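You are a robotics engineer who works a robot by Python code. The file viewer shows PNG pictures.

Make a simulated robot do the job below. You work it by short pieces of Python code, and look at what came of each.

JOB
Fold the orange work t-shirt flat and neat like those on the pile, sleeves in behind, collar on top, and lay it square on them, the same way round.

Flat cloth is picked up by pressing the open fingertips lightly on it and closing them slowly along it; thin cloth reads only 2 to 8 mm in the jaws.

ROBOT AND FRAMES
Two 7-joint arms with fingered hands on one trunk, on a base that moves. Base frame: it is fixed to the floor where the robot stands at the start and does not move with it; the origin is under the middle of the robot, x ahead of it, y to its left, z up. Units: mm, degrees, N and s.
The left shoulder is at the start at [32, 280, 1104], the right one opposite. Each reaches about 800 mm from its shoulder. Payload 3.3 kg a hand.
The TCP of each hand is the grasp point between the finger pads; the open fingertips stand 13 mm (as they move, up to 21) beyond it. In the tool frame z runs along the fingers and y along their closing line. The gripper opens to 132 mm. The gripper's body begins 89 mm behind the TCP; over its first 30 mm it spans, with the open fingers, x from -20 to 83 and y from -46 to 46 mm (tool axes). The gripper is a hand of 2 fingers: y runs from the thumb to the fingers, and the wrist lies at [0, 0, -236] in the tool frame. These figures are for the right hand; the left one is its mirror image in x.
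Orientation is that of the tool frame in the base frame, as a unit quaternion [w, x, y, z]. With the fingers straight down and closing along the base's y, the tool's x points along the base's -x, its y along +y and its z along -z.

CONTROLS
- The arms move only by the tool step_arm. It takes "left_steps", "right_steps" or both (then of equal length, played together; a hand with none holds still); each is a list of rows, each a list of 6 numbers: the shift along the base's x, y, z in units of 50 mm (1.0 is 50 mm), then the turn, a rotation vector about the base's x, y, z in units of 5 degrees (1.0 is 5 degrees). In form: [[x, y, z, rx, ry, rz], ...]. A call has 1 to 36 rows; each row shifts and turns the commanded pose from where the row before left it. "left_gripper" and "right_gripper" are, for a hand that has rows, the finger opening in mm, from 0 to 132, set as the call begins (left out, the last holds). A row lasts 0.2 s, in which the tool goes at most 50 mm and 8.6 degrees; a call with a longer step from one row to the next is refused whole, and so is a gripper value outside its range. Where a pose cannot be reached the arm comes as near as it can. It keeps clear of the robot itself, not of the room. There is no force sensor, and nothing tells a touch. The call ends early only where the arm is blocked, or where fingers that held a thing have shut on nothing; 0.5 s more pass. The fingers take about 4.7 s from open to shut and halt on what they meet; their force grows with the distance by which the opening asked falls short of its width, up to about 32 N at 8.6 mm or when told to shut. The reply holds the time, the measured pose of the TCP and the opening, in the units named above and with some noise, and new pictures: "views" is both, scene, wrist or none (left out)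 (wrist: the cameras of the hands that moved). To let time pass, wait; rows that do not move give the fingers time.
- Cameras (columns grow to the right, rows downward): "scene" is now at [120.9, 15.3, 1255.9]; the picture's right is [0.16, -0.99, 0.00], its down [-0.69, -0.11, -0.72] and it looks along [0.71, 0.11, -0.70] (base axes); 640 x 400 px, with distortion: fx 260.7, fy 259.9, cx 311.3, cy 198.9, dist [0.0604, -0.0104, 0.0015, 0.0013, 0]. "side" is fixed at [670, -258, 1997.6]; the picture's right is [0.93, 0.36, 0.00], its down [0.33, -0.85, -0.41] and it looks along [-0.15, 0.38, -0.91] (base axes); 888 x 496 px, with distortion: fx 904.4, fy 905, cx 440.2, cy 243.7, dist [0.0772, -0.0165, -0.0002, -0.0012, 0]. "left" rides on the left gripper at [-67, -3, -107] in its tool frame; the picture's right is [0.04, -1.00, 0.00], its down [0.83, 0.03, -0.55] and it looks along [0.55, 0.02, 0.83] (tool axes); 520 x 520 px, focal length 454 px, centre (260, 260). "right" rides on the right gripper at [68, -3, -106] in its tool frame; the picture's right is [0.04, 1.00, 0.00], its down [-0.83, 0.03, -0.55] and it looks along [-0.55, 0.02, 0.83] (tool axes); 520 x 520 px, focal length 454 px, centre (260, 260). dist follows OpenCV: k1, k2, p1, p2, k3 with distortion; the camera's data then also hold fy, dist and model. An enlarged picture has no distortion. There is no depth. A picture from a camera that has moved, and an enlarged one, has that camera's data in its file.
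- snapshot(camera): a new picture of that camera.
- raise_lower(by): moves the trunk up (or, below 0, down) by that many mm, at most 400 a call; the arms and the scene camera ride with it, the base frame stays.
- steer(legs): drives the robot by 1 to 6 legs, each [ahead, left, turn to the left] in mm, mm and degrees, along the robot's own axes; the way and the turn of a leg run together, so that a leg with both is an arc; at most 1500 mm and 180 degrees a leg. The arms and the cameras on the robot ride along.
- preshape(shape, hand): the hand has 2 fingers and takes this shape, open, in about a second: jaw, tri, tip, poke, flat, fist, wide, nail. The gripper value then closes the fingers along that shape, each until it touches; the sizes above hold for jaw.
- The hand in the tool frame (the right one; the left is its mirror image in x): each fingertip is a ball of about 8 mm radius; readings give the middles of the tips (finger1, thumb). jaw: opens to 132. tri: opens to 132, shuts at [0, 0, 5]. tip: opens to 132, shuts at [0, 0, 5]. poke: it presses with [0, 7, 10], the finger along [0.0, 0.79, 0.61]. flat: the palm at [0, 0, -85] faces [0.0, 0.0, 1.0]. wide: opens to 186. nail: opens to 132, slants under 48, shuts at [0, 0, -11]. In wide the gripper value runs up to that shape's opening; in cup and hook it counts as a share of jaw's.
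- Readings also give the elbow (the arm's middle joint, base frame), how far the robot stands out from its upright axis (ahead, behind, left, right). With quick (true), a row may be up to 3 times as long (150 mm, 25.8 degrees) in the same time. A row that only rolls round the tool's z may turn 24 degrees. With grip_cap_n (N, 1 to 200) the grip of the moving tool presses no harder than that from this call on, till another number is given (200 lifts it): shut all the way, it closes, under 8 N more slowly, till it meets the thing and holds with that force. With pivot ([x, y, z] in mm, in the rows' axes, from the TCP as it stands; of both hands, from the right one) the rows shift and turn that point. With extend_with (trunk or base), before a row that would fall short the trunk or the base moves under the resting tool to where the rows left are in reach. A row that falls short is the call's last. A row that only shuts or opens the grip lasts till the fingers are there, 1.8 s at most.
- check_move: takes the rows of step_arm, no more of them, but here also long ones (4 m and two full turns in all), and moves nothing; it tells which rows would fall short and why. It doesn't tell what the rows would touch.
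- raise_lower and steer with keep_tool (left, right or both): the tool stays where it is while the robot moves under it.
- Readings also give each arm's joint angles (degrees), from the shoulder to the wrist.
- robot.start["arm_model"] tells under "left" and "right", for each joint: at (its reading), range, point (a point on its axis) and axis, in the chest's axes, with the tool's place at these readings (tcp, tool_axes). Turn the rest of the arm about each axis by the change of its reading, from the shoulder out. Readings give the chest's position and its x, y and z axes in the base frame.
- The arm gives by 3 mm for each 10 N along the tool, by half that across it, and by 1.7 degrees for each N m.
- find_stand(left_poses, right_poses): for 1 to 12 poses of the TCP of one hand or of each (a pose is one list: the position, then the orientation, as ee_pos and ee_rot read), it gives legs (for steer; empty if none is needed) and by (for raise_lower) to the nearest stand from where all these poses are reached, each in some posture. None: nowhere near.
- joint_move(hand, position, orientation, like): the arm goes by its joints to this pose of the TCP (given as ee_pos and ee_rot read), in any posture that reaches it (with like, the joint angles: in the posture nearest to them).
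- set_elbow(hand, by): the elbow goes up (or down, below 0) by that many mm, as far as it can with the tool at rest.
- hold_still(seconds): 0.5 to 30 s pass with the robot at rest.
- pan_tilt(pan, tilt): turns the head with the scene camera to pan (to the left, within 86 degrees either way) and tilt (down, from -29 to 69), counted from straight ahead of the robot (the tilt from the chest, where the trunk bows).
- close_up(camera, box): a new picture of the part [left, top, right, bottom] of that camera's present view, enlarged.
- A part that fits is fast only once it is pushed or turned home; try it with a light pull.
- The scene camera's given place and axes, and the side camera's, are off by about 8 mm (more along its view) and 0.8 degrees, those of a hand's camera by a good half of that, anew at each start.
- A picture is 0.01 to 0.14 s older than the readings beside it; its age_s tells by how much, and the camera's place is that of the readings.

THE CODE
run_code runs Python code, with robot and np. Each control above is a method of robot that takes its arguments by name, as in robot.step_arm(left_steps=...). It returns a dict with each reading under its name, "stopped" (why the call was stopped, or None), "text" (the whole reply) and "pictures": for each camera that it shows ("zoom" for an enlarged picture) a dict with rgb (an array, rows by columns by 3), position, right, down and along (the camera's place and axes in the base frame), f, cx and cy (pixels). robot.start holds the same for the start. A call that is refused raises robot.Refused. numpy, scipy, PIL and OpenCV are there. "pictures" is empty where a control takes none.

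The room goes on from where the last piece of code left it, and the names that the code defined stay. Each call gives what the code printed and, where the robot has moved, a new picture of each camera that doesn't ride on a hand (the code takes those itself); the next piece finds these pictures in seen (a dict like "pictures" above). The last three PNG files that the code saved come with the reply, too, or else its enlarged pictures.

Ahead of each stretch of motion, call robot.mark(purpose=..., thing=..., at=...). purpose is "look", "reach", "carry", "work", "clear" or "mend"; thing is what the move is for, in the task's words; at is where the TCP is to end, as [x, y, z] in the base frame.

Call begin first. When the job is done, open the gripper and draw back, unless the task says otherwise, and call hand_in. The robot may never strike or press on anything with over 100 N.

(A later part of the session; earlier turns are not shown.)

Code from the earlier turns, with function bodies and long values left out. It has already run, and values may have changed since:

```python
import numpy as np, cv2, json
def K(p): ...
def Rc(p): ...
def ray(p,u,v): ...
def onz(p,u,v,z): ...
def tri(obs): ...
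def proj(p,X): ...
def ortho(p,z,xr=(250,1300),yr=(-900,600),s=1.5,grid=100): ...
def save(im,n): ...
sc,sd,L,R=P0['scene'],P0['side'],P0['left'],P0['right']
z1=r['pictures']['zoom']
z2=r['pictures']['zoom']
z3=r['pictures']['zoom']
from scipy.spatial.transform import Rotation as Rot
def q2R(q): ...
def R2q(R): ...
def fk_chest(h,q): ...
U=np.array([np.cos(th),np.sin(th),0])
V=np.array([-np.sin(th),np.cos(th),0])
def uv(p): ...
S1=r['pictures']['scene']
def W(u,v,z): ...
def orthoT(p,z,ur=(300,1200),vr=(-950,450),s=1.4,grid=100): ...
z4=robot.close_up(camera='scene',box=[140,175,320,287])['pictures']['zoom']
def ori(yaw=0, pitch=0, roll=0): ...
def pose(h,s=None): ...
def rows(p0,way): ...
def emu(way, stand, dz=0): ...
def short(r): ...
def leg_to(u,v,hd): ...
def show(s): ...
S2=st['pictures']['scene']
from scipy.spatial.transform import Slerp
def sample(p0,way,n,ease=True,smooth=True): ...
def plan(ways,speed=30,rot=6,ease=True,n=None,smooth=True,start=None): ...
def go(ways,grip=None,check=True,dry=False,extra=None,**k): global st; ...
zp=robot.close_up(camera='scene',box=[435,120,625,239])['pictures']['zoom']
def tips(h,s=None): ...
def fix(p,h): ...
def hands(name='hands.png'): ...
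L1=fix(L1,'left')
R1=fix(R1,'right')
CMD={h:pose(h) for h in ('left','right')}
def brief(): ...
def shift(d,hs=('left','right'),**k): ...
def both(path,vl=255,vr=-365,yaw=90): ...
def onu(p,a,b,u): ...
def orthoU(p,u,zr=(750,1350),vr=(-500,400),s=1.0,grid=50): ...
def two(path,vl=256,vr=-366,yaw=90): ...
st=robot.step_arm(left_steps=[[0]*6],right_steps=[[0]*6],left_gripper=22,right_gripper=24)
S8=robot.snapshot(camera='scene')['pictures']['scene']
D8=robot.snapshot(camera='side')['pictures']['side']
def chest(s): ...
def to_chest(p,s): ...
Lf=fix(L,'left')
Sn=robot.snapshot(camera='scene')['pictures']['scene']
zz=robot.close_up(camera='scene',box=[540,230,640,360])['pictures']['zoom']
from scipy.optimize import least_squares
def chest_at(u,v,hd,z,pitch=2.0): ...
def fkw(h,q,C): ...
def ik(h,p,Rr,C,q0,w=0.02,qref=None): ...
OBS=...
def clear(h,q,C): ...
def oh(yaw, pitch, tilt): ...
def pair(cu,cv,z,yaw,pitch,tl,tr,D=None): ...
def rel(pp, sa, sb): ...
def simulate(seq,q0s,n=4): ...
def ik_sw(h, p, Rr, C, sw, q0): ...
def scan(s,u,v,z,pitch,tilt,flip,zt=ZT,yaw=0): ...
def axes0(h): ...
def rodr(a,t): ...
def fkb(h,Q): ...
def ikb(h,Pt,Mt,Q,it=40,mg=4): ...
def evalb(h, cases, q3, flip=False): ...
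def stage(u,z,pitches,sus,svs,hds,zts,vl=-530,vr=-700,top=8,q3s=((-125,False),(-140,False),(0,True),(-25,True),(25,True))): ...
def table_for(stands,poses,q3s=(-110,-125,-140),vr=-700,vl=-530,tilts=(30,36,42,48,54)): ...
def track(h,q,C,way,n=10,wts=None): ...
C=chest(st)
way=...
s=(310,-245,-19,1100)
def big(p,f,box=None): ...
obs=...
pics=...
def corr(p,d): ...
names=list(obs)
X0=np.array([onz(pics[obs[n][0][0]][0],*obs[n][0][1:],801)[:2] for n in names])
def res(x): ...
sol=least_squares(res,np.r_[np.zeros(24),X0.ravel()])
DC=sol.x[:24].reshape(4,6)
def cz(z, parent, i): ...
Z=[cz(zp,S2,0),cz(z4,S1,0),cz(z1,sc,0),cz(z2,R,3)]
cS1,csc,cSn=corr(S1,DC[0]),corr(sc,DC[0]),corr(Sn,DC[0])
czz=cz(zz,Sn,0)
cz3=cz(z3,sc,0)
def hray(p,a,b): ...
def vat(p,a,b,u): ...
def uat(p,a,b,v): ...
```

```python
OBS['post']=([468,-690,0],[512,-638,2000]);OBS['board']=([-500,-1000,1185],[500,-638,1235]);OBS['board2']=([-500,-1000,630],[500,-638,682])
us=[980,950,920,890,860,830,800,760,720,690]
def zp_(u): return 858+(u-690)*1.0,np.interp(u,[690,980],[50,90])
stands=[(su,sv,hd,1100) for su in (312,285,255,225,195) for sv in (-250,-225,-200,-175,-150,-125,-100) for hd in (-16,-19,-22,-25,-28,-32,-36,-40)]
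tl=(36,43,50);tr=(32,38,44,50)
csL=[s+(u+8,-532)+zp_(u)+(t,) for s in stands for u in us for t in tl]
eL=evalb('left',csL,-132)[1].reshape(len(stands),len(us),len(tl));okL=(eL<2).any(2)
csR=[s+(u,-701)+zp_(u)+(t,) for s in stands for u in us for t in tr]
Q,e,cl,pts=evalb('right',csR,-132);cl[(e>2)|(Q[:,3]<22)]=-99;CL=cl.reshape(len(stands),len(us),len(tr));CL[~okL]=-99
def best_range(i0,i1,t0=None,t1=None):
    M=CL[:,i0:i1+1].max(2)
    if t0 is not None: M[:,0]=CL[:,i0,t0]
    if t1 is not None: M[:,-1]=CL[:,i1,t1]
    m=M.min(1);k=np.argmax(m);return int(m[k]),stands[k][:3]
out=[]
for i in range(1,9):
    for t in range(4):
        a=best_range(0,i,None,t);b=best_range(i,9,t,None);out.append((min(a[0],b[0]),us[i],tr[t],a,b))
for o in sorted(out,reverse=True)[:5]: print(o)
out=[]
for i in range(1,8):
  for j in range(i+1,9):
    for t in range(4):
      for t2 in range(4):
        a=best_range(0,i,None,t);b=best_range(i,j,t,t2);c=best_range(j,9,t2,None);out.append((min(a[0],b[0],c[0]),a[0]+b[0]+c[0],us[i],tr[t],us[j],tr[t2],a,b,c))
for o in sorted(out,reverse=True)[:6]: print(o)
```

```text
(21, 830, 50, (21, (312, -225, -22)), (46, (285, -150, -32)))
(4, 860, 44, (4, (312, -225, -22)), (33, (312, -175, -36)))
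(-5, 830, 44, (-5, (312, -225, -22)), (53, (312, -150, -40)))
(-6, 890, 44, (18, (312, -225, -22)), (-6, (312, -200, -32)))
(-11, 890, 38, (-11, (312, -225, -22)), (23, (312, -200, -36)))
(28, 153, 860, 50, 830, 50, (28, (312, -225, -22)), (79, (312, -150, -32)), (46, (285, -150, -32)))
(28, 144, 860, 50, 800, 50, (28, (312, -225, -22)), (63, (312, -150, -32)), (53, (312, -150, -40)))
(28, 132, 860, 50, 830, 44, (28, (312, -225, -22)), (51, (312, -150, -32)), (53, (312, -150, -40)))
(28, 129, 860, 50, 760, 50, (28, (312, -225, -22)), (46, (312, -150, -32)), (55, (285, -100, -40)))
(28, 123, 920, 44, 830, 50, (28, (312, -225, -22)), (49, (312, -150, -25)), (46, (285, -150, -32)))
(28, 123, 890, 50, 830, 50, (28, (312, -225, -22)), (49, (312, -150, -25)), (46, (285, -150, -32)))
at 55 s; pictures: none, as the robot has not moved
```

```python
im=big(L,6,(360,250,520,400));im=np.clip((im/255.)**0.7*255,0,255).astype(np.uint8)
for r_,z_,cx_,col in [(68,735,5,(255,0,0)),(68,755,14,(0,255,0)),(55,790,5,(0,0,255))]:
    a=np.linspace(0,2*np.pi,60);P_=proj(Lf,np.stack([cx_+r_*np.cos(a),r_*np.sin(a),np.full(60,z_)],1))
    cv2.polylines(im,[((P_-[360,250])*6).astype(np.int32)],True,col,1)
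save(im,'a.png')
ZT=1098;DD=166;cvp=-614
s1=(235,-190,27);sA=(310,-225,-22);sB=(300,-150,-33)
carry=pair(975,cvp,1195,0,82,43,35)
seq=[(s1,pair(680,-57,900,90,0,42,40)),(s1,pair(680,-57,818,90,0,42,40)),(s1,pair(685,-45,1000,90,8,42,40)),(s1,pair(715,-25,1130,88,30,42,40)),
 (s1,rel(carry,sA,s1)),(sA,carry),(sA,pair(982,cvp,1150,0,90,43,34)),(sA,pair(920,cvp,1088,0,82,45,44)),(sA,pair(860,cvp,1028,0,74,48,50))]
simulate(seq,[('left',st['left_joint angles']),('right',st['right_joint angles'])],n=3)
```

```text
left
   [597. -57. 900.] err 0.2 q [117, -9, -100, 115, -73, -26, 98] elb [ 396.  126. 1210.] wr [ 439.  -57. 1076.] {'post': 526, 'board': 536, 'table': 128}
   [597. -57. 818.] err 0.0 q [106, -12, -111, 111, -67, -38, 96] elb [ 416.  117. 1152.] wr [439. -57. 994.] {'post': 526, 'board': 541, 'table': 46}
   [ 602.  -45. 1000.] err 0.0 q [131, -8, -90, 109, -80, -9, 90] elb [ 363.  114. 1272.] wr [ 444.  -70. 1174.] {'post': 514, 'board': 513, 'table': 106}
   [ 632.  -22. 1130.] err 0.0 q [151, -16, -96, 81, -83, 9, 57] elb [ 310.   39. 1328.] wr [ 471. -104. 1282.] {'post': 478, 'board': 480, 'table': 268}
   [ 902.  111. 1195.] err 0.1 q [123, -17, -145, 35, -12, -2, -15] elb [ 399.   94. 1214.] wr [ 668.   88. 1219.] {'post': 524, 'board': 525, 'table': 317}
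   [ 975. -531. 1195.] err 0.0 q [123, -17, -145, 34, -12, -2, -15] elb [ 632. -163. 1214.] wr [ 804. -370. 1219.] {'post': 341, 'board': 350, 'table': 234}
   [ 982. -531. 1150.] err 0.0 q [118, -15, -146, 42, -7, -18, -23] elb [ 647. -159. 1193.] wr [ 809. -370. 1150.] {'post': 342, 'board': 351, 'table': 234}
   [ 920. -531. 1088.] err 0.0 q [123, -12, -140, 66, -11, -30, -16] elb [ 644. -144. 1221.] wr [ 754. -364. 1111.] {'post': 310, 'board': 326, 'table': 234}
   [ 860. -531. 1028.] err 0.0 q [123, -11, -136, 80, -13, -37, -11] elb [ 648. -140. 1221.] wr [ 708. -356. 1072.] {'post': 288, 'board': 313, 'table': 200}
right
   [763. -57. 900.] err 0.2 q [120, -11, -123, 79, -75, -3, -65] elb [ 578. -240. 1213.] wr [ 611.  -57. 1081.] {'post': 162, 'board': 164, 'table': 130}
   [763. -57. 818.] err 0.0 q [109, -14, -129, 76, -71, -10, -62] elb [ 586. -224. 1160.] wr [611. -57. 999.] {'post': 162, 'board': 164, 'table': 48}
   [ 768.  -45. 1000.] err 0.0 q [131, -6, -116, 80, -76, 3, -69] elb [ 569. -276. 1266.] wr [ 616.  -70. 1179.] {'post': 162, 'board': 164, 'table': 109}
   [ 798.  -28. 1130.] err 0.0 q [139, 5, -109, 75, -70, 4, -69] elb [ 572. -335. 1303.] wr [ 643. -113. 1287.] {'post': 162, 'board': 164, 'table': 234}
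   [1028.    2. 1195.] err 8.4 q [103, -10, -60, 12, -4, -39, -122] elb [ 599. -239. 1162.] wr [ 794.  -61. 1219.] {'post': 162, 'board': 164, 'table': 234}
   [ 975. -697. 1195.] err 8.3 q [102, -10, -55, 12, 0, -39, -129] elb [ 513. -530. 1160.] wr [ 775. -562. 1219.] {'post': 49, 'board': 52, 'table': 267}
   [ 982. -697. 1150.] err 4.5 q [96, -10, -74, 12, 3, -33, -108] elb [ 518. -531. 1123.] wr [ 785. -565. 1150.] {'post': 48, 'board': 56, 'table': 252}
   [ 920. -697. 1088.] err 0.1 q [88, 7, -77, 54, 6, -69, -111] elb [ 496. -614. 1079.] wr [ 752. -533. 1112.] {'post': -33, 'board': 43, 'table': 219}
   [ 860. -697. 1028.] err 0.0 q [83, 14, -81, 72, 6, -86, -112] elb [ 477. -645. 1054.] wr [ 714. -516. 1070.] {'post': -58, 'board': 57, 'table': 194}
at 55 s; pictures: a.png
```

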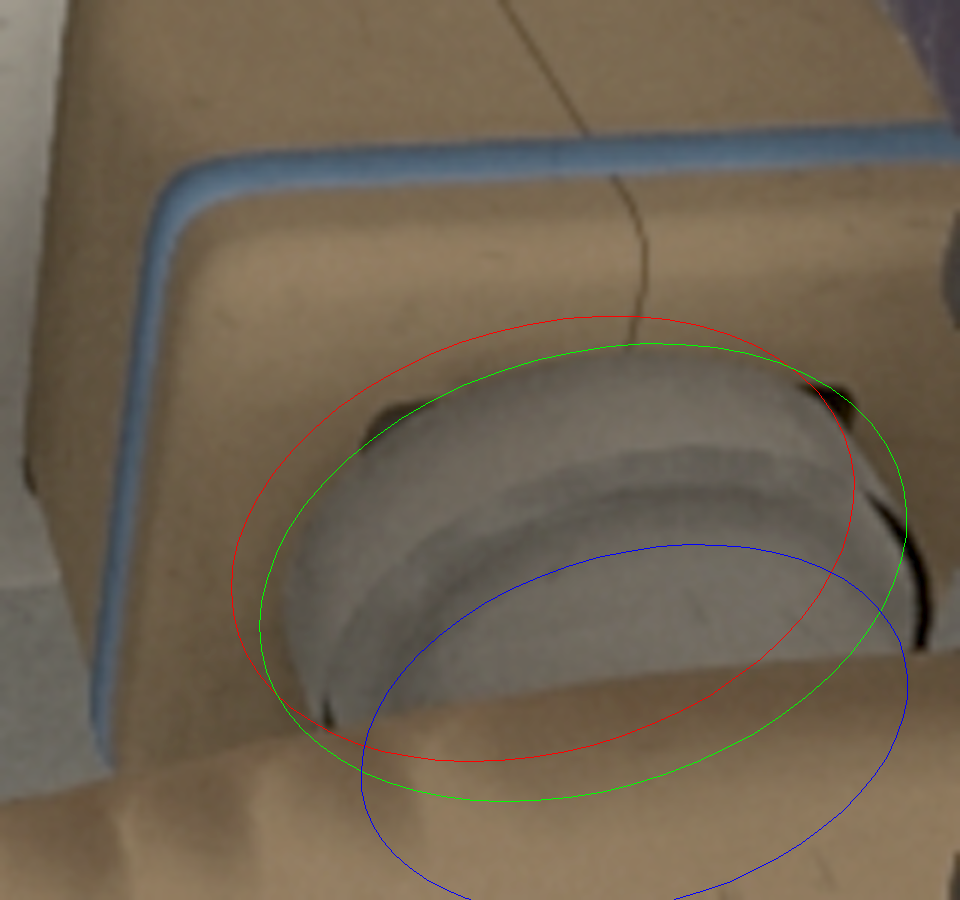

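```python
us=[966,935,905,875,845,815,785,755,722,690]
def zp_(u): return 862+(u-690)*1.0,np.interp(u,[690,966],[52,90])
stands=[(su,sv,hd,1098) for su in (316,290,260,230) for sv in (-255,-240,-225,-210,-190,-170,-150,-130,-110) for hd in (-16,-18,-20,-22,-24,-27,-30,-33,-36,-40)]
tl=(38,44,50);tr=(32,36,40,44,48,52)
csL=[s+(u,-530)+zp_(u)+(t,) for s in stands for u in us for t in tl]
QL,eL,_,_=evalb('left',csL,-134);okL=((eL<2)&(QL[:,3]>30)).reshape(len(stands),len(us),len(tl)).any(2)
csR=[s+(u,-696)+zp_(u)+(t,) for s in stands for u in us for t in tr]
Q,e,cl,pts=evalb('right',csR,-132);cl[(e>2)|(Q[:,3]<30)]=-99;CL=cl.reshape(len(stands),len(us),len(tr));CL[~okL]=-99
out=[]
for i in range(1,9):
    for t in range(6):
        a=best_range(0,i,None,t);b=best_range(i,9,t,None);out.append((min(a[0],b[0]),us[i],tr[t],a,b))
for o in sorted(out,reverse=True)[:5]: print(o)
out=[]
for i in range(1,8):
  for j in range(i+1,9):
    for t in range(6):
      for t2 in range(6):
        a=best_range(0,i,None,t);b=best_range(i,j,t,t2);c=best_range(j,9,t2,None);out.append((min(a[0],b[0],c[0]),a[0]+b[0]+c[0],us[i],tr[t],us[j],tr[t2],a,b,c))
for o in sorted(out,reverse=True)[:6]: print(o)
for s in [(316,-225,-20,1098),(316,-210,-20,1098),(316,-210,-22,1098),(316,-190,-24,1098),(316,-150,-27,1098),(316,-150,-33,1098),(290,-130,-33,1098)]:
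    print(s);print(CL[stands.index(s)].T.astype(int))
```

```text
(38, 815, 52, (39, (316, -190, -24)), (38, (290, -190, -33)))
(29, 785, 52, (29, (316, -190, -24)), (53, (260, -170, -30)))
(21, 815, 48, (21, (316, -190, -24)), (53, (260, -170, -30)))
(14, 845, 44, (14, (316, -190, -24)), (38, (290, -190, -33)))
(11, 785, 48, (11, (316, -190, -24)), (57, (290, -130, -40)))
(45, 173, 845, 52, 785, 52, (45, (316, -190, -22)), (75, (316, -130, -33)), (53, (260, -170, -30)))
(45, 171, 845, 52, 815, 48, (45, (316, -190, -22)), (73, (316, -130, -33)), (53, (260, -170, -30)))
(45, 160, 845, 52, 785, 48, (45, (316, -190, -22)), (58, (316, -130, -33)), (57, (290, -130, -40)))
(45, 152, 845, 52, 815, 44, (45, (316, -190, -22)), (54, (316, -130, -33)), (53, (260, -170, -30)))
(45, 150, 845, 52, 755, 52, (45, (316, -190, -22)), (48, (316, -170, -33)), (57, (290, -130, -40)))
(42, 154, 875, 48, 815, 48, (42, (316, -190, -24)), (59, (316, -130, -30)), (53, (260, -170, -30)))
(316, -225, -20, 1098)
[[ -4 -26 -42 -54 -58 -58 -58 -99 -99 -99]
 [ 18  -5 -21 -33 -42 -51 -57 -99 -99 -99]
 [ 46  15   0 -12 -22 -30 -37 -99 -99 -99]
 [-99  38  19   6  -3 -11 -99 -99 -99 -99]
 [-99 -99  41  25  14 -99 -99 -99 -99 -99]
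 [-99 -99  65  46  33 -99 -99 -99 -99 -99]]
(316, -210, -20, 1098)
[[  2 -21 -38 -51 -58 -58 -99 -99 -99 -99]
 [ 24  -1 -17 -30 -41 -50 -99 -99 -99 -99]
 [ 51  19   2 -10 -20 -29 -99 -99 -99 -99]
 [-99  43  23   9  -1 -10 -99 -99 -99 -99]
 [-99  70  44  28  17   8 -99 -99 -99 -99]
 [-99 -99  68  49  35 -99 -99 -99 -99 -99]]
(316, -210, -22, 1098)
[[ 14 -12 -30 -44 -56 -58 -58 -99 -99 -99]
 [ 38   7 -10 -24 -35 -45 -53 -99 -99 -99]
 [-99  29   9  -4 -15 -24 -32 -99 -99 -99]
 [-99  53  30  15   4  -5 -13 -99 -99 -99]
 [-99 -99  52  35  22  12 -99 -99 -99 -99]
 [-99 -99  78  55  41 -99 -99 -99 -99 -99]]
(316, -190, -24, 1098)
[[ 42   6 -14 -30 -44 -56 -58 -99 -99 -99]
 [-99  25   4 -11 -24 -36 -46 -99 -99 -99]
 [-99  48  24   7  -5 -16 -25 -99 -99 -99]
 [-99 -99  44  27  14   3  -6 -99 -99 -99]
 [-99 -99  68  47  32  21  11 -99 -99 -99]
 [-99 -99 -99  68  51  39  29 -99 -99 -99]]
(316, -150, -27, 1098)
[[-99  47  20   0 -16 -30 -99 -99 -99 -99]
 [-99  69  37  16   0 -14 -99 -99 -99 -99]
 [-99 -99  56  34  17   3 -99 -99 -99 -99]
 [-99 -99  78  53  36  22 -99 -99 -99 -99]
 [-99 -99 -99  74  55  40 -99 -99 -99 -99]
 [-99 -99 -99  97  74  59 -99 -99 -99 -99]]
(316, -150, -33, 1098)
[[-99 -99  51  30  11  -4 -18 -99 -99 -99]
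 [-99 -99 -99  48  27  10  -2 -99 -99 -99]
 [-99 -99 -99  66  44  27  13 -99 -99 -99]
 [-99 -99 -99  87  63  45  31 -99 -99 -99]
 [-99 -99 -99 -99  82  64  50 -99 -99 -99]
 [-99 -99 -99 -99 105  82  67 -99 -99 -99]]
(290, -130, -33, 1098)
[[-99 -99 -99  57  36  25  10  -2 -99 -99]
 [-99 -99 -99 -99  53  41  24  11 -99 -99]
 [-99 -99 -99 -99  72  58  40  26 -99 -99]
 [-99 -99 -99 -99  93  75  58  43 -99 -99]
 [-99 -99 -99 -99 -99  94  78  63 -99 -99]
 [-99 -99 -99 -99 -99 115  96  82 -99 -99]]
at 55 s; pictures: none, as the robot has not moved
```

```python
ZT=1098;DD=166;cvp=-613
s1=(235,-190,27);sA=(316,-200,-22);sB=(262,-168,-31)
carry=pair(945,cvp+10,1195,0,80,44,38)
def seq_(): return [(s1,pair(680,-57,900,90,0,42,40)),(s1,pair(680,-57,818,90,0,42,40)),(s1,pair(685,-45,1000,90,8,42,40)),(s1,pair(715,-25,1130,88,30,42,40)),
 (s1,rel(carry,sA,s1)),(sA,carry),(sA,pair(966,cvp,1150,0,90,45,36)),(sA,pair(900,cvp,1072,0,80,47,45)),(sA,pair(835,cvp,1007,0,72,50,52))]
seq=seq_()
simulate(seq,[('left',st['left_joint angles']),('right',st['right_joint angles'])],n=3)
seqB=[(sB,pair(835,cvp,1007,0,72,50,52)),(sB,pair(760,cvp,932,0,62,50,52)),(sB,pair(690,cvp,862,0,52,50,52)),(sB,pair(655,cvp+45,880,0,52,50,52))]
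simulate(seqB,[('left',[123,-11,-136,80,-13,-37,-11]),('right',[115,0,-130,50,-60,-30,-20])],n=3)
dz=ZT-st['chest position'][2]
wl=[];wr=[]
for s,pp in seq+seqB:
    wl+=emu([pp['left']],s,dz);wr+=emu([pp['right']],s,dz)
r=robot.check_move(left_steps=rows(pose('left'),wl),right_steps=rows(pose('right'),wr));print(r['text'])
```

```text
left
   [597. -57. 900.] err 0.2 q [117, -9, -100, 115, -73, -26, 98] elb [ 396.  126. 1210.] wr [ 439.  -57. 1076.] {'post': 526, 'board': 536, 'table': 128}
   [597. -57. 818.] err 0.0 q [106, -12, -111, 111, -67, -38, 96] elb [ 416.  117. 1152.] wr [439. -57. 994.] {'post': 526, 'board': 541, 'table': 46}
   [ 602.  -45. 1000.] err 0.0 q [131, -8, -90, 109, -80, -9, 90] elb [ 363.  114. 1272.] wr [ 444.  -70. 1174.] {'post': 514, 'board': 513, 'table': 106}
   [ 632.  -22. 1130.] err 0.0 q [151, -16, -96, 81, -83, 9, 57] elb [ 310.   39. 1328.] wr [ 471. -104. 1282.] {'post': 478, 'board': 480, 'table': 268}
   [ 889.   75. 1195.] err 0.1 q [128, -17, -141, 44, -16, -6, -13] elb [ 389.   85. 1237.] wr [ 655.   56. 1224.] {'post': 514, 'board': 515, 'table': 317}
   [ 945. -520. 1195.] err 0.0 q [128, -17, -141, 44, -16, -6, -13] elb [ 624. -136. 1236.] wr [ 778. -356. 1224.] {'post': 332, 'board': 340, 'table': 234}
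   [ 966. -530. 1150.] err 0.0 q [117, -18, -146, 40, -7, -17, -21] elb [ 643. -146. 1189.] wr [ 799. -363. 1150.] {'post': 335, 'board': 343, 'table': 234}
   [ 900. -530. 1072.] err 0.0 q [122, -15, -139, 65, -12, -30, -14] elb [ 642. -134. 1213.] wr [ 741. -357. 1100.] {'post': 307, 'board': 324, 'table': 234}
   [ 835. -530. 1007.] err 0.0 q [120, -15, -135, 78, -14, -38, -8] elb [ 645. -134. 1208.] wr [ 690. -349. 1054.] {'post': 274, 'board': 315, 'table': 180}
right
   [763. -57. 900.] err 0.2 q [120, -11, -123, 79, -75, -3, -65] elb [ 578. -240. 1213.] wr [ 611.  -57. 1081.] {'post': 162, 'board': 164, 'table': 130}
   [763. -57. 818.] err 0.0 q [109, -14, -129, 76, -71, -10, -62] elb [ 586. -224. 1160.] wr [611. -57. 999.] {'post': 162, 'board': 164, 'table': 48}
   [ 768.  -45. 1000.] err 0.0 q [131, -6, -116, 80, -76, 3, -69] elb [ 569. -276. 1266.] wr [ 616.  -70. 1179.] {'post': 162, 'board': 164, 'table': 109}
   [ 798.  -28. 1130.] err 0.0 q [139, 5, -109, 75, -70, 4, -69] elb [ 572. -335. 1303.] wr [ 643. -113. 1287.] {'post': 162, 'board': 164, 'table': 234}
   [1014.  -34. 1195.] err 0.3 q [115, -7, -109, 20, -41, -27, -60] elb [ 597. -252. 1196.] wr [ 784.  -77. 1227.] {'post': 162, 'board': 164, 'table': 234}
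   [ 945. -686. 1195.] err 0.0 q [115, -7, -109, 19, -41, -27, -61] elb [ 508. -512. 1195.] wr [ 762. -540. 1227.] {'post': 67, 'board': 68, 'table': 264}
   [ 966. -696. 1150.] err 0.0 q [108, -1, -116, 31, -25, -36, -52] elb [ 510. -548. 1161.] wr [ 775. -557. 1150.] {'post': 31, 'board': 35, 'table': 264}
   [ 900. -696. 1072.] err 0.0 q [108, 6, -109, 55, -50, -55, -39] elb [ 498. -581. 1163.] wr [ 735. -529. 1101.] {'post': -1, 'board': 2, 'table': 238}
   [ 835. -696. 1007.] err 0.0 q [101, 7, -100, 63, -78, -68, -21] elb [ 501. -588. 1132.] wr [ 697. -510. 1052.] {'post': -9, 'board': 0, 'table': 180}
left
   [ 835. -530. 1007.] err 0.0 q [117, -7, -140, 72, -12, -35, -11] elb [ 631. -128. 1196.] wr [ 690. -349. 1054.] {'post': 274, 'board': 315, 'table': 180}
   [ 760. -530.  932.] err 0.0 q [112, -9, -133, 80, -20, -43, -3] elb [ 629. -142. 1172.] wr [ 626. -349. 1003.] {'post': 220, 'board': 306, 'table': 116}
   [ 690. -530.  862.] err 0.0 q [104, -12, -129, 83, -25, -48, 4] elb [ 623. -158. 1132.] wr [ 570. -349.  956.] {'post': 179, 'board': 307, 'table': 55}
   [ 655. -485.  880.] err 0.0 q [105, -8, -120, 100, -40, -58, 13] elb [ 638. -141. 1145.] wr [ 535. -304.  974.] {'post': 185, 'board': 319, 'table': 61}
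right
   [ 835. -696. 1007.] err 3.0 q [89, -16, -88, 12, -9, -50, -97] elb [ 428. -470. 1080.] wr [ 693. -510. 1052.] {'post': 98, 'board': 138, 'table': 180}
   [ 760. -696.  932.] err 0.1 q [82, 8, -86, 60, -23, -75, -90] elb [ 380. -582. 1045.] wr [ 632. -510. 1000.] {'post': 23, 'board': 89, 'table': 114}
   [ 690. -696.  862.] err 0.0 q [73, 18, -81, 77, -31, -85, -91] elb [ 340. -614. 1002.] wr [ 575. -510.  952.] {'post': 17, 'board': 100, 'table': 53}
   [ 655. -651.  880.] err 0.0 q [65, 19, -70, 93, -33, -99, -96] elb [ 324. -612.  972.] wr [ 540. -465.  970.] {'post': 27, 'board': 121, 'table': 59}
left hand would fall short: row 5, 6, 7, 8, 9, 10 (row 5: the arm would meet the robot's body; short by 259.0 mm and 59.0 degrees; another posture of the arm reaches the last pose; with extend_with the robot looks for a place from which the rows are in reach)
right hand would fall short: row 10 (row 10: the arm would meet the other arm; short by 38.0 mm and 2.0 degrees; another posture of the arm reaches the last pose; with extend_with the robot looks for a place from which the rows are in reach)
left fingertips at the last pose, as now bent (base frame): [[675.0, 22.0, 989.0], [692.0, 38.0, 1020.0]]
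right fingertips at the last pose, as now bent (base frame): [[790.0, -97.0, 989.0], [807.0, -79.0, 1022.0]]
at 55 s; pictures: scene, side
```

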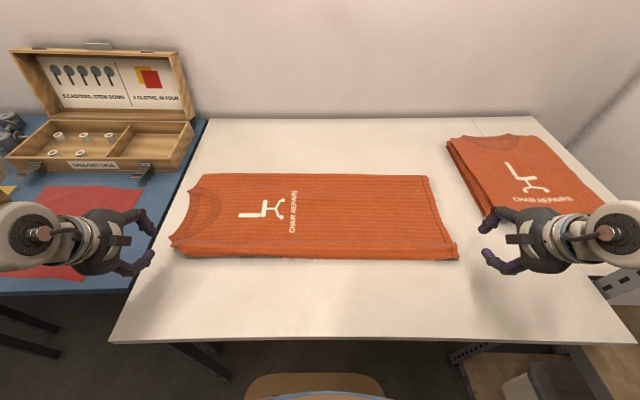

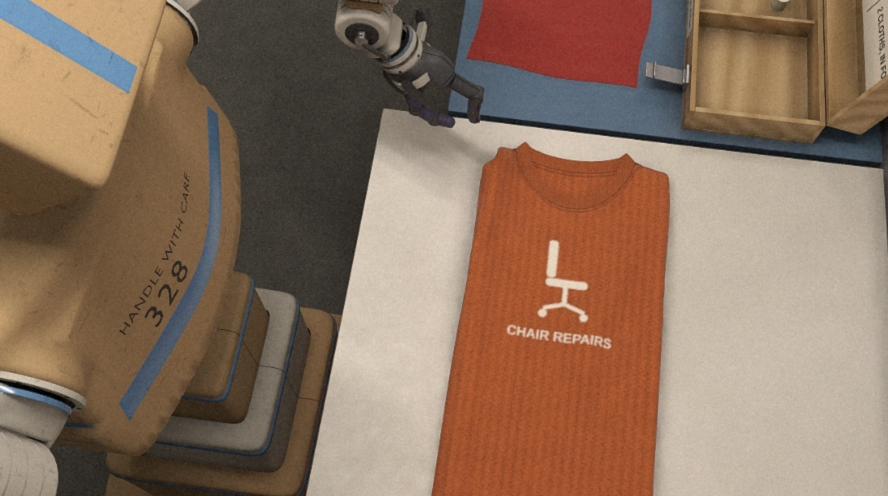

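```python
stands=[(su,sv,hd,1098) for su in (316,295,270,245,220) for sv in (-215,-200,-185,-170,-150,-130,-110,-90) for hd in (-20,-22,-24,-27,-30,-33,-36,-40)]
tl=(38,44,50);tr=(33,36,39,42,45,48)
csL=[s+(u,-530)+zp_(u)+(t,) for s in stands for u in us for t in tl]
okL=0
for q3 in (-128,-140):
    QL,eL,_,_=evalb('left',csL,q3);okL=okL|((eL<2)&(QL[:,3]>30)).reshape(len(stands),len(us),len(tl)).any(2)
okL=okL.astype(bool)
csR=[s+(u,-696)+zp_(u)+(t,) for s in stands for u in us for t in tr]
Q,e,cl,pts=evalb('right',csR,-116);cl[(e>2)|(Q[:,3]<27)]=-99;CL=cl.reshape(len(stands),len(us),len(tr));CL[~okL]=-99
out=[]
for i in range(1,8):
  for j in range(i+1,9):
    for t in range(6):
      for t2 in range(6):
        a=best_range(0,i,None,t);b=best_range(i,j,t,t2);c=best_range(j,9,t2,None);out.append((min(a[0],b[0],c[0]),a[0]+b[0]+c[0],us[i],tr[t],us[j],tr[t2],a,b,c))
for o in sorted(out,reverse=True)[:8]: print(o)
sA=(316,-200,-22);carry=pair(935,cvp+15,1195,0,80,44,38)
for s1 in [(235,-190,27),(215,-200,22),(230,-230,30),(240,-215,38)]:
  cr=rel(carry,sA,s1)
  for mids in ([pair(700,-45,980,90,12,42,40),pair(790,-30,1110,75,45,43,39)],[pair(700,-35,980,90,20,42,40),pair(780,0,1120,82,55,43,39)]):
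    sq=[(s1,pair(680,-57,900,90,0,42,40)),(s1,pair(680,-57,818,90,0,42,40))]+[(s1,m) for m in mids]+[(s1,cr),(sA,pair(966,cvp,1150,0,90,45,36))]
    wl=[];wr=[]
    for s,pp in sq:
        wl+=emu([pp['left']],s,dz);wr+=emu([pp['right']],s,dz)
    r=robot.check_move(left_steps=rows(pose('left'),wl),right_steps=rows(pose('right'),wr));print(s1,short(r))
```

```text
(23, 86, 905, 48, 845, 48, (36, (316, -185, -24)), (27, (316, -150, -27)), (23, (295, -150, -33)))
(23, 83, 905, 45, 845, 48, (25, (316, -185, -24)), (35, (316, -130, -27)), (23, (295, -150, -33)))
(23, 82, 905, 45, 845, 45, (25, (316, -185, -24)), (23, (316, -130, -27)), (34, (316, -150, -40)))
(21, 87, 905, 45, 815, 48, (25, (316, -185, -24)), (21, (316, -130, -27)), (41, (316, -130, -40)))
(20, 107, 875, 48, 815, 48, (20, (316, -185, -24)), (46, (316, -110, -30)), (41, (316, -130, -40)))
(20, 106, 875, 48, 845, 48, (20, (316, -185, -24)), (63, (316, -110, -30)), (23, (295, -150, -33)))
(20, 106, 875, 48, 845, 45, (20, (316, -185, -24)), (52, (316, -110, -30)), (34, (316, -150, -40)))
(20, 104, 875, 48, 785, 48, (20, (316, -185, -24)), (27, (295, -130, -27)), (57, (295, -90, -40)))
(235, -190, 27) left:row 4, 5, 6 (row 4: the arm would meet the robot's body; short by 164.0 mm and 36.0 degrees; another posture o
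(235, -190, 27) left:row 3, 4, 5 (row 3: the arm would meet the robot's body; short by 81.0 mm and 10.0 degrees; another posture of
(215, -200, 22) left:row 4, 5, 6 (row 4: the arm would meet the robot's body; short by 31.0 mm and 7.0 degrees; another posture of  | right:row 1 (row 1: the arm would meet the robot's body; short by 23.0 mm and 5.0 degrees; another posture of the ar
(215, -200, 22) left:row 3, 4, 5, 6 (row 3: the arm would meet the robot's body; short by 9.0 mm and 1.0 degrees; another posture o | right:row 1 (row 1: the arm would meet the robot's body; short by 23.0 mm and 5.0 degrees; another posture of the ar
(230, -230, 30) left:row 4, 5, 6 (row 4: the arm would meet the robot's body; short by 44.0 mm and 9.0 degrees; another posture of 
(230, -230, 30) left:row 4, 5 (row 4: the arm would meet the robot's body; short by 167.0 mm and 36.0 degrees; another posture of t
(240, -215, 38) left:row 3, 4, 5 (row 3: the arm would meet the robot's body; short by 29.0 mm and 2.0 degrees; another posture of 
(240, -215, 38) left:row 3, 4, 5 (row 3: the arm would meet the robot's body; short by 102.0 mm and 12.0 degrees; another posture o
at 55 s; pictures: scene, side
```

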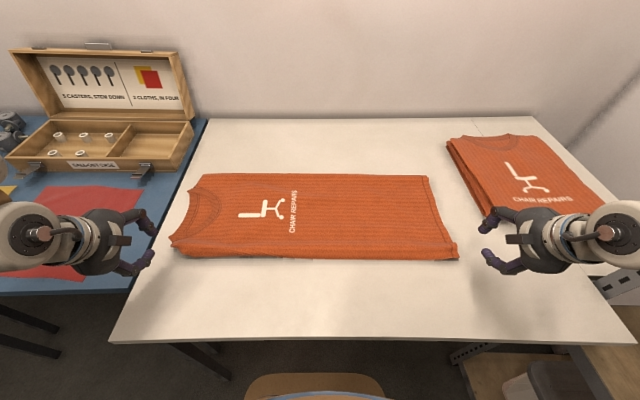

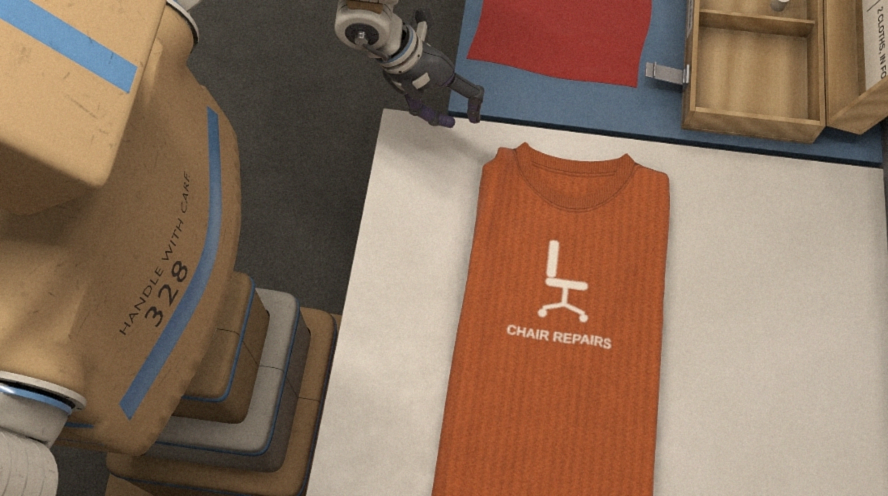

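```python
def chk(sq,dz):
    wl=[];wr=[]
    for s,pp in sq:
        wl+=emu([pp['left']],s,dz);wr+=emu([pp['right']],s,dz)
    return robot.check_move(left_steps=rows(pose('left'),wl),right_steps=rows(pose('right'),wr))
sA=(316,-190,-23);carry=pair(925,cvp+20,1195,0,80,44,38)
for s1 in [(200,-250,30),(180,-220,30),(180,-240,38),(190,-270,45),(165,-190,35),(165,-150,28)]:
  cr=rel(carry,sA,s1)
  for k,mids in enumerate(([pair(685,-50,980,90,5,42,40),pair(740,-25,1120,84,30,43,39)],[pair(700,-35,980,90,15,42,40),pair(770,10,1120,84,45,43,39)])):
    sq=[(s1,pair(680,-57,900,90,0,42,40)),(s1,pair(680,-57,818,90,0,42,40))]+[(s1,m) for m in mids]+[(s1,cr),(sA,pair(962,cvp,1150,0,90,45,36))]
    print(s1,k,short(chk(sq,dz)))
```

```text
(200, -250, 30) 0 right:row 1 (row 1: the arm would meet the robot's body; short by 13.0 mm and 3.0 degrees; another posture of the ar
(200, -250, 30) 1 left:row 4, 5, 6 (row 4: the arm would meet the robot's body; short by 72.0 mm and 14.0 degrees; another posture of | right:row 1 (row 1: the arm would meet the robot's body; short by 13.0 mm and 3.0 degrees; another posture of the ar
(180, -220, 30) 0 left:row 4, 5, 6 (row 4: the arm would meet the robot's body; short by 83.0 mm and 14.0 degrees; another posture of
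(180, -220, 30) 1 left:row 3, 4, 5, 6 (row 3: the arm would meet the robot's body; short by 9.0 mm and 1.0 degrees; another posture o
(180, -240, 38) 0 left:row 4, 5, 6 (row 4: the arm would meet the robot's body; short by 129.0 mm and 21.0 degrees; another posture o
(180, -240, 38) 1 left:row 3, 4, 5, 6 (row 3: the arm would meet the robot's body; short by 62.0 mm and 6.0 degrees; another posture 
(190, -270, 45) 0 left:row 4, 5, 6 (row 4: the arm would meet the robot's body; short by 134.0 mm and 22.0 degrees; another posture o
(190, -270, 45) 1 left:row 3, 4, 5 (row 3: the arm would meet the robot's body; short by 59.0 mm and 6.0 degrees; another posture of 
(165, -190, 35) 0 left:row 1, 3, 4, 5, 6 (row 1: the arm would meet the robot's body; short by 12.0 mm and 2.0 degrees; another postu
(165, -190, 35) 1 left:row 1, 3, 4, 5 (row 1: the arm would meet the robot's body; short by 12.0 mm and 2.0 degrees; another posture 
(165, -150, 28) 0 left:row 1, 3, 4, 5, 6 (row 1: the arm would meet the robot's body; short by 25.0 mm and 4.0 degrees; another postu
(165, -150, 28) 1 left:row 1, 3, 4, 5 (row 1: the arm would meet the robot's body; short by 25.0 mm and 4.0 degrees; another posture
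at 55 s; pictures: scene, side
```

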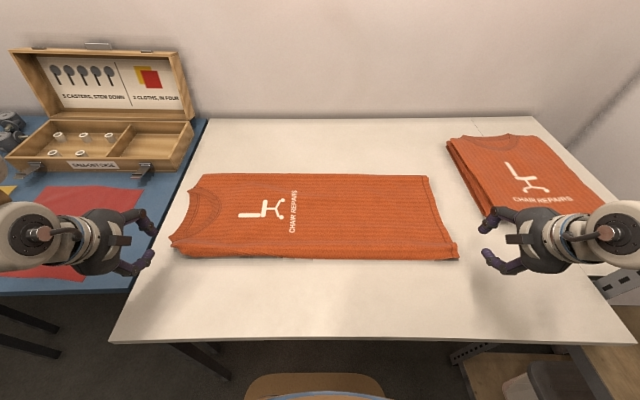

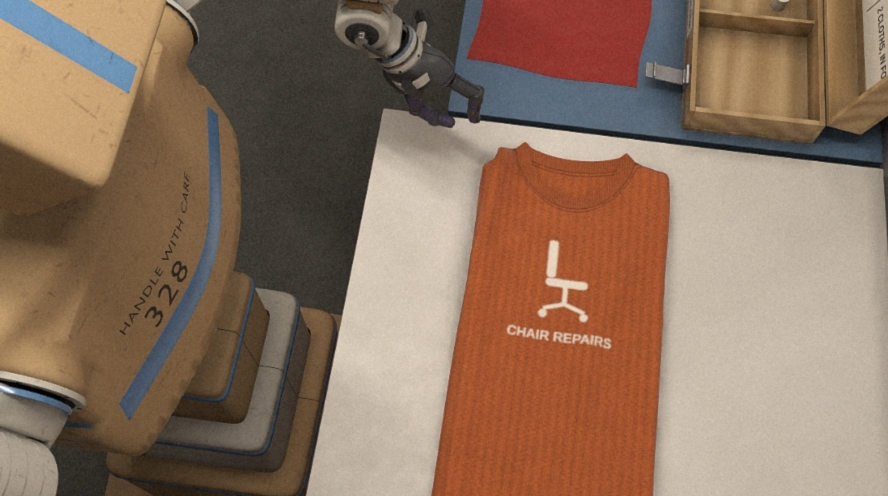

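```python
import re
def terse(r):
    o=''
    for h in ('left','right'):
        t=r.get(h+' hand would fall short')
        if t: o+=h[0].upper()+':'+t.split(' (')[0][4:]+'('+('body' if 'body' in t else 'arm' if 'other arm' in t else 'lim')+re.search(r'short by ([\d.]+)',t).group(1)+') '
    return o or 'OK'
for zt in (1098,1224):
  for s1 in [(215,-250,30),(230,-270,30),(215,-280,36),(240,-300,36),(230,-250,22),(250,-290,26),(250,-300,45)]:
    cr=rel(carry,sA,s1);l=[]
    for k,mids in enumerate(([pair(685,-55,980,90,3,42,40),pair(740,-25,1120,84,30,43,39)],[pair(685,-55,980,90,3,42,40),pair(730,-45,1120,75,25,43,39)])):
        sq=[(s1,pair(680,-57,900,90,0,42,40)),(s1,pair(680,-57,818,90,0,42,40))]+[(s1,m) for m in mids]+[(s1,cr)]
        l.append(terse(chk(sq,zt-st['chest position'][2])))
    print(zt,s1,l)
```

```text
1098 (215, -250, 30) ['R:1, 2, 3(body19.0) ', 'R:1, 2, 3, 4(body19.0) ']
1098 (230, -270, 30) ['L:3(arm4.0) R:1, 2, 3(body39.0) ', 'L:3(arm4.0) R:1, 2, 3(body39.0) ']
1098 (215, -280, 36) ['OK', 'OK']
1098 (240, -300, 36) ['L:3(arm10.0) R:1, 2, 3(body28.0) ', 'L:3(arm10.0) R:1, 2, 3(body28.0) ']
1098 (230, -250, 22) ['L:4(arm97.0) R:1, 2, 3, 4(body70.0) ', 'L:4(arm4.0) R:1, 2, 3, 4(body70.0) ']
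1098 (250, -290, 26) ['L:4(arm50.0) R:1, 2, 3, 4(body81.0) ', 'R:1, 2, 3, 4, 5(body81.0) ']
1098 (250, -300, 45) ['OK', 'OK']
1224 (215, -250, 30) ['R:1(body12.0) ', 'R:1(body12.0) ']
1224 (230, -270, 30) ['R:1, 2(body32.0) ', 'R:1, 2(body32.0) ']
1224 (215, -280, 36) ['R:1(body4.0) ', 'R:1(body4.0) ']
1224 (240, -300, 36) ['R:1, 2(body24.0) ', 'R:1, 2(body24.0) ']
1224 (230, -250, 22) ['R:1, 2, 3(body65.0) ', 'R:1, 2, 3(body65.0) ']
1224 (250, -290, 26) ['R:1, 2, 3, 4(body80.0) ', 'R:1, 2, 3, 4(body80.0) ']
1224 (250, -300, 45) ['OK', 'OK']
at 55 s; pictures: scene, side
```

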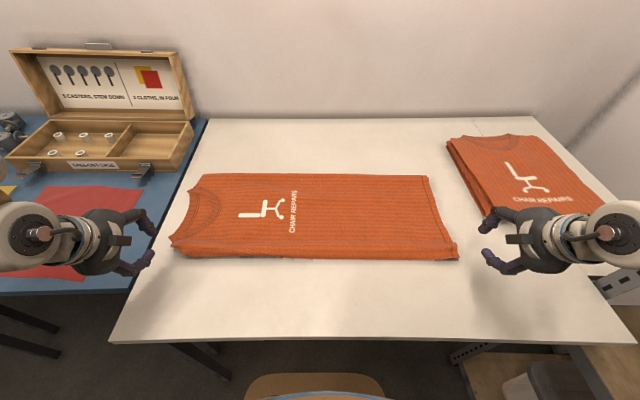

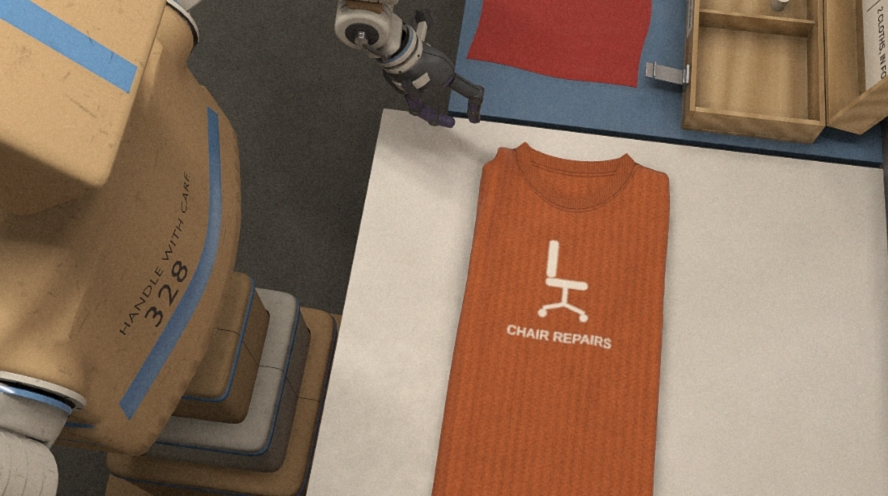

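```python
dz=ZT-st['chest position'][2]
for s1 in [(250,-255,42),(265,-250,42),(265,-250,48),(285,-250,50),(240,-255,38),(270,-240,40)]:
    cr=rel(carry,sA,s1);l=[]
    for k,mids in enumerate(([pair(685,-55,980,90,3,42,40),pair(740,-15,1120,88,25,43,39)],[pair(685,-55,980,90,3,42,40),pair(730,-35,1120,80,20,43,39)],[pair(685,-50,980,90,3,42,40),pair(740,30,1120,90,35,43,39)])):
        sq=[(s1,pair(680,-57,900,90,0,42,40)),(s1,pair(680,-57,818,90,0,42,40))]+[(s1,m) for m in mids]+[(s1,cr)]
        l.append(terse(chk(sq,dz)))
    print(s1,l,uv(cr['left'][0]),uv(cr['right'][0]))
s1=(265,-250,42);cr=rel(carry,sA,s1)
head=[(s1,pair(680,-57,900,90,0,42,40)),(s1,pair(685,-55,980,90,3,42,40)),(s1,pair(730,-35,1120,80,20,43,39)),(s1,cr)]
for sA_,sB,sC in [((316,-190,-23),(316,-130,-28),(316,-130,-40)),((316,-200,-23),(316,-150,-30),(295,-140,-40)),((316,-200,-24),(316,-160,-32),(280,-150,-38))]:
    sq=head+[(sA_,pair(962,cvp,1150,0,90,45,35)),(sA_,pair(895,cvp,1067,0,80,46,46)),(sB,pair(895,cvp,1067,0,80,46,46)),(sB,pair(815,cvp,987,0,69,47,48)),(sC,pair(815,cvp,987,0,69,47,48)),(sC,pair(750,cvp,922,0,60,47,48)),(sC,pair(690,cvp,862,0,52,47,48)),(sC,pair(655,cvp+45,880,0,52,47,48))]
    print(sA_,sB,sC,terse(chk(sq,dz)))
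```

```text
(250, -255, 42) ['L:5(body198.0) ', 'OK', 'L:4, 5(body4.0) '] [ 797.4  161.7 1195. ] [ 947.8   91.5 1195. ]
(265, -250, 42) ['OK', 'OK', 'OK'] [ 812.4  166.7 1195. ] [ 962.8   96.5 1195. ]
(265, -250, 48) ['L:4, 5(body28.0) ', 'OK', 'L:4, 5(body51.0) '] [ 765.8  221.6 1195. ] [ 922.8  167.6 1195. ]
(285, -250, 50) ['OK', 'OK', 'L:4, 5(body11.0) '] [ 769.1  238.8 1195. ] [ 927.8  190.3 1195. ]
(240, -255, 38) ['OK', 'OK', 'OK'] [ 815.1  122.5 1195. ] [ 960.3   42.  1195. ]
(270, -240, 40) ['OK', 'OK', 'OK'] [ 831.6  157.3 1195. ] [ 979.5   82.  1195. ]
(316, -190, -23) (316, -130, -28) (316, -130, -40) OK
(316, -200, -23) (316, -150, -30) (295, -140, -40) R:9(body8.0) 
(316, -200, -24) (316, -160, -32) (280, -150, -38) R:9(body12.0)
at 55 s; pictures: scene, side
```

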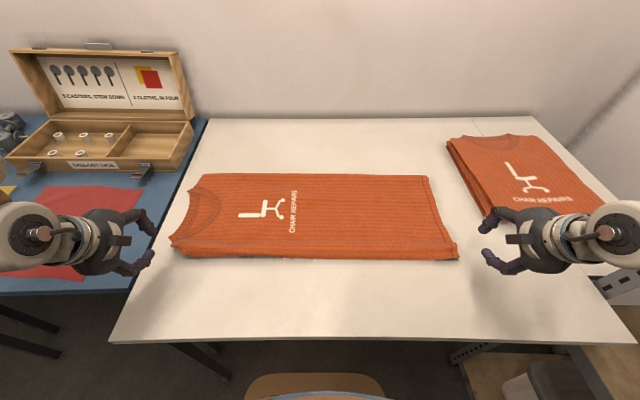

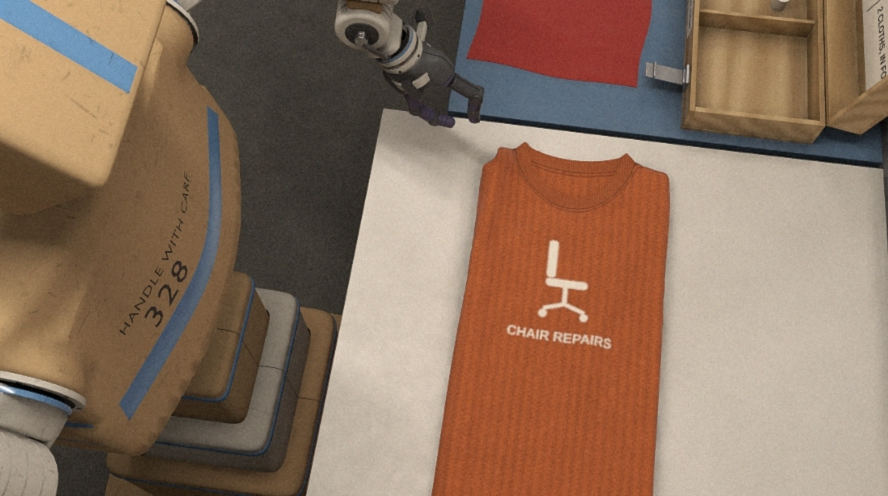

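```python
D8k=corr(D8,DC[1]);S8k=corr(S8,DC[0])
save(np.vstack([orthoT(p,809,(520,900),(-480,380),0.9,50) for p in (S8k,D8k)]),'a.png')
def stand_now():
    x,y,h=st['robot x, y, heading'];p=uv([x,y,0]);return (float(p[0]),float(p[1]),h-13.3)
def sync():
    global CMD
    CMD={h:pose(h) for h in ('left','right')}
def ways(*pps): return {h:[pp[h] for pp in pps] for h in ('left','right')}
s1=(260,-248,40)
sync()
hov=rel(pair(680,-55,915+126,90,0,42,40),s1,stand_now())
robot.mark(purpose='reach',thing='the orange t-shirt at its half line',at=W(597,-54,818).tolist())
ok=go(ways(hov),grip={'left':64,'right':64},speed=32,rot=6);show(st)
if ok and st['stopped'] is None:
    st=robot.pan_tilt(pan=-18,tilt=40)
    st=robot.raise_lower(by=-126);show(st)
```

```text
stopped None t 58.5 stand [167.2 -56.5] 0.0 chest [ 175.7  -54.5 1224.2] [0.9734, 0.2278, -0.0221]
left [ 549.1 -126.5 1041.3] z [ 0.51 -0.42 -0.75] y [-0.64 -0.77 -0.  ] open 63.8 tips [[0.8, 40.0, 5.4], [0.0, -41.2, 5.2]] elbow [ 442.4  171.8 1366. ] q [122.0, -5.1, -105.3, 114.4, -54.6, -20.6, 81.0]
right [ 676.7 -231.7 1041.1] z [ 0.49 -0.42 -0.76] y [-0.65 -0.76  0.  ] open 63.8 tips [[0.0, 39.0, 4.9], [0.8, -40.8, 3.6]] elbow [ 433.9 -259.8 1369. ] q [125.4, -10.6, -129.3, 86.2, -75.1, 6.7, -52.0]
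stopped None t 61.8 stand [167.2 -56.5] 0.0 chest [ 184.7  -54.5 1096. ] [0.9716, 0.2274, -0.0661]
left [ 549.1 -126.4  915.8] z [ 0.51 -0.43 -0.75] y [-0.64 -0.77 -0.  ] open 63.8 tips [[0.8, 40.0, 5.4], [0.0, -41.2, 5.2]] elbow [ 482.3  179.9 1160. ] q [105.9, -3.4, -84.9, 113.5, -79.9, -27.9, 76.4]
right [ 676. -232.  916.] z [ 0.49 -0.42 -0.77] y [-0.65 -0.76  0.  ] open 63.8 tips [[0.0, 39.0, 4.9], [0.8, -40.8, 3.6]] elbow [ 453.5 -276.7 1229. ] q [124.2, -6.8, -120.4, 87.1, -84.3, 1.1, -53.1]
at 62 s; pictures: scene, side, a.png
```

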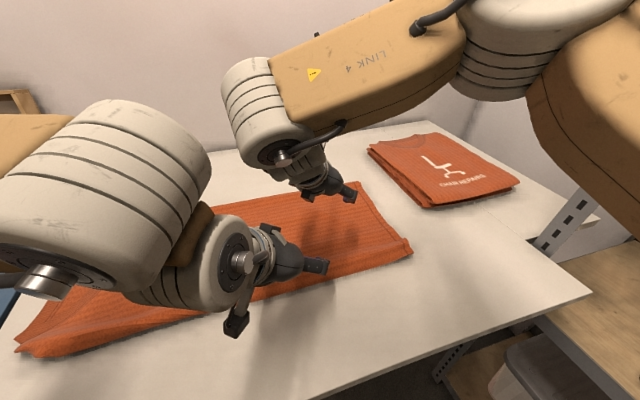

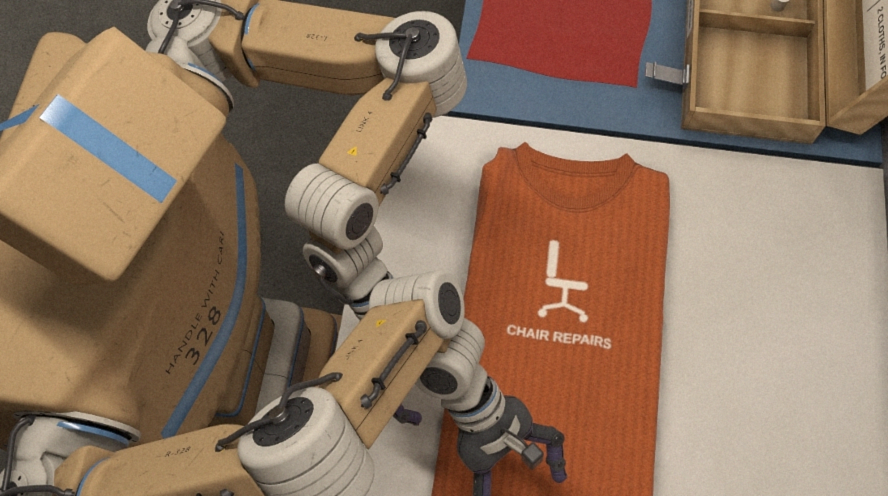

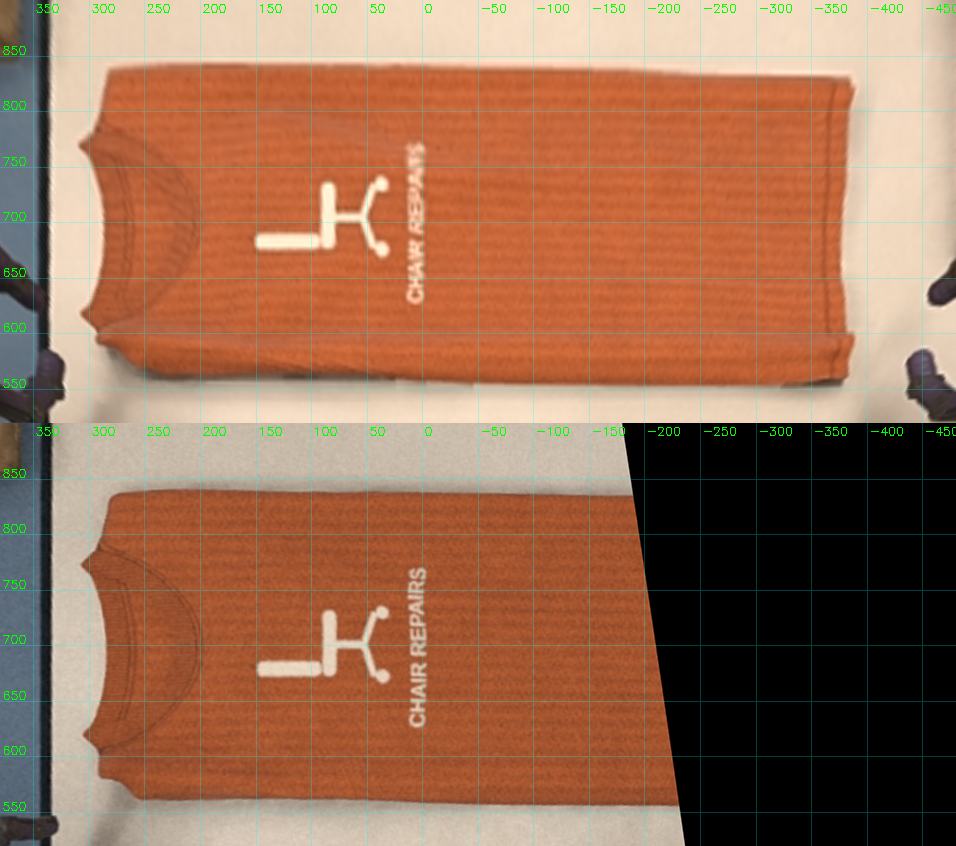

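```python
lg=leg_to(*s1);print(lg)
st=robot.steer(legs=[lg]);show(st);sync()
Lc1,Rc1=hands()
save(np.hstack([orthoT(corr(Lc1,DC[2]),809,(520,900),(-250,150),0.8,50),orthoT(corr(Rc1,DC[3]),809,(520,900),(-250,150),0.8,50)]),'a.png')
```

```text
[22.153770955316062, -216.0762601172998, 40.0]
stopped None t 64.4 stand [ 262.3 -245.3] 40.5 chest [ 273.6 -234.  1096.1] [0.5922, 0.8031, -0.0662]
left [597.8 -52.3 914.9] z [ 0.66  0.01 -0.75] y [ 0.01 -1.   -0.  ] open 63.8 tips [[0.8, 40.0, 5.4], [0.0, -41.2, 5.2]] elbow [ 348.   137.6 1159. ] q [105.8, -3.4, -85.1, 113.5, -79.9, -28.0, 76.4]
right [762.8 -50.2 914.5] z [ 0.64  0.   -0.77] y [ 0.01 -1.    0.  ] open 63.8 tips [[0.0, 39.0, 4.9], [0.8, -40.8, 3.6]] elbow [ 622.2 -228.3 1228. ] q [124.0, -6.9, -120.5, 86.9, -84.1, 1.1, -53.2]
at 64 s; pictures: scene, side, hands.png, a.png
```

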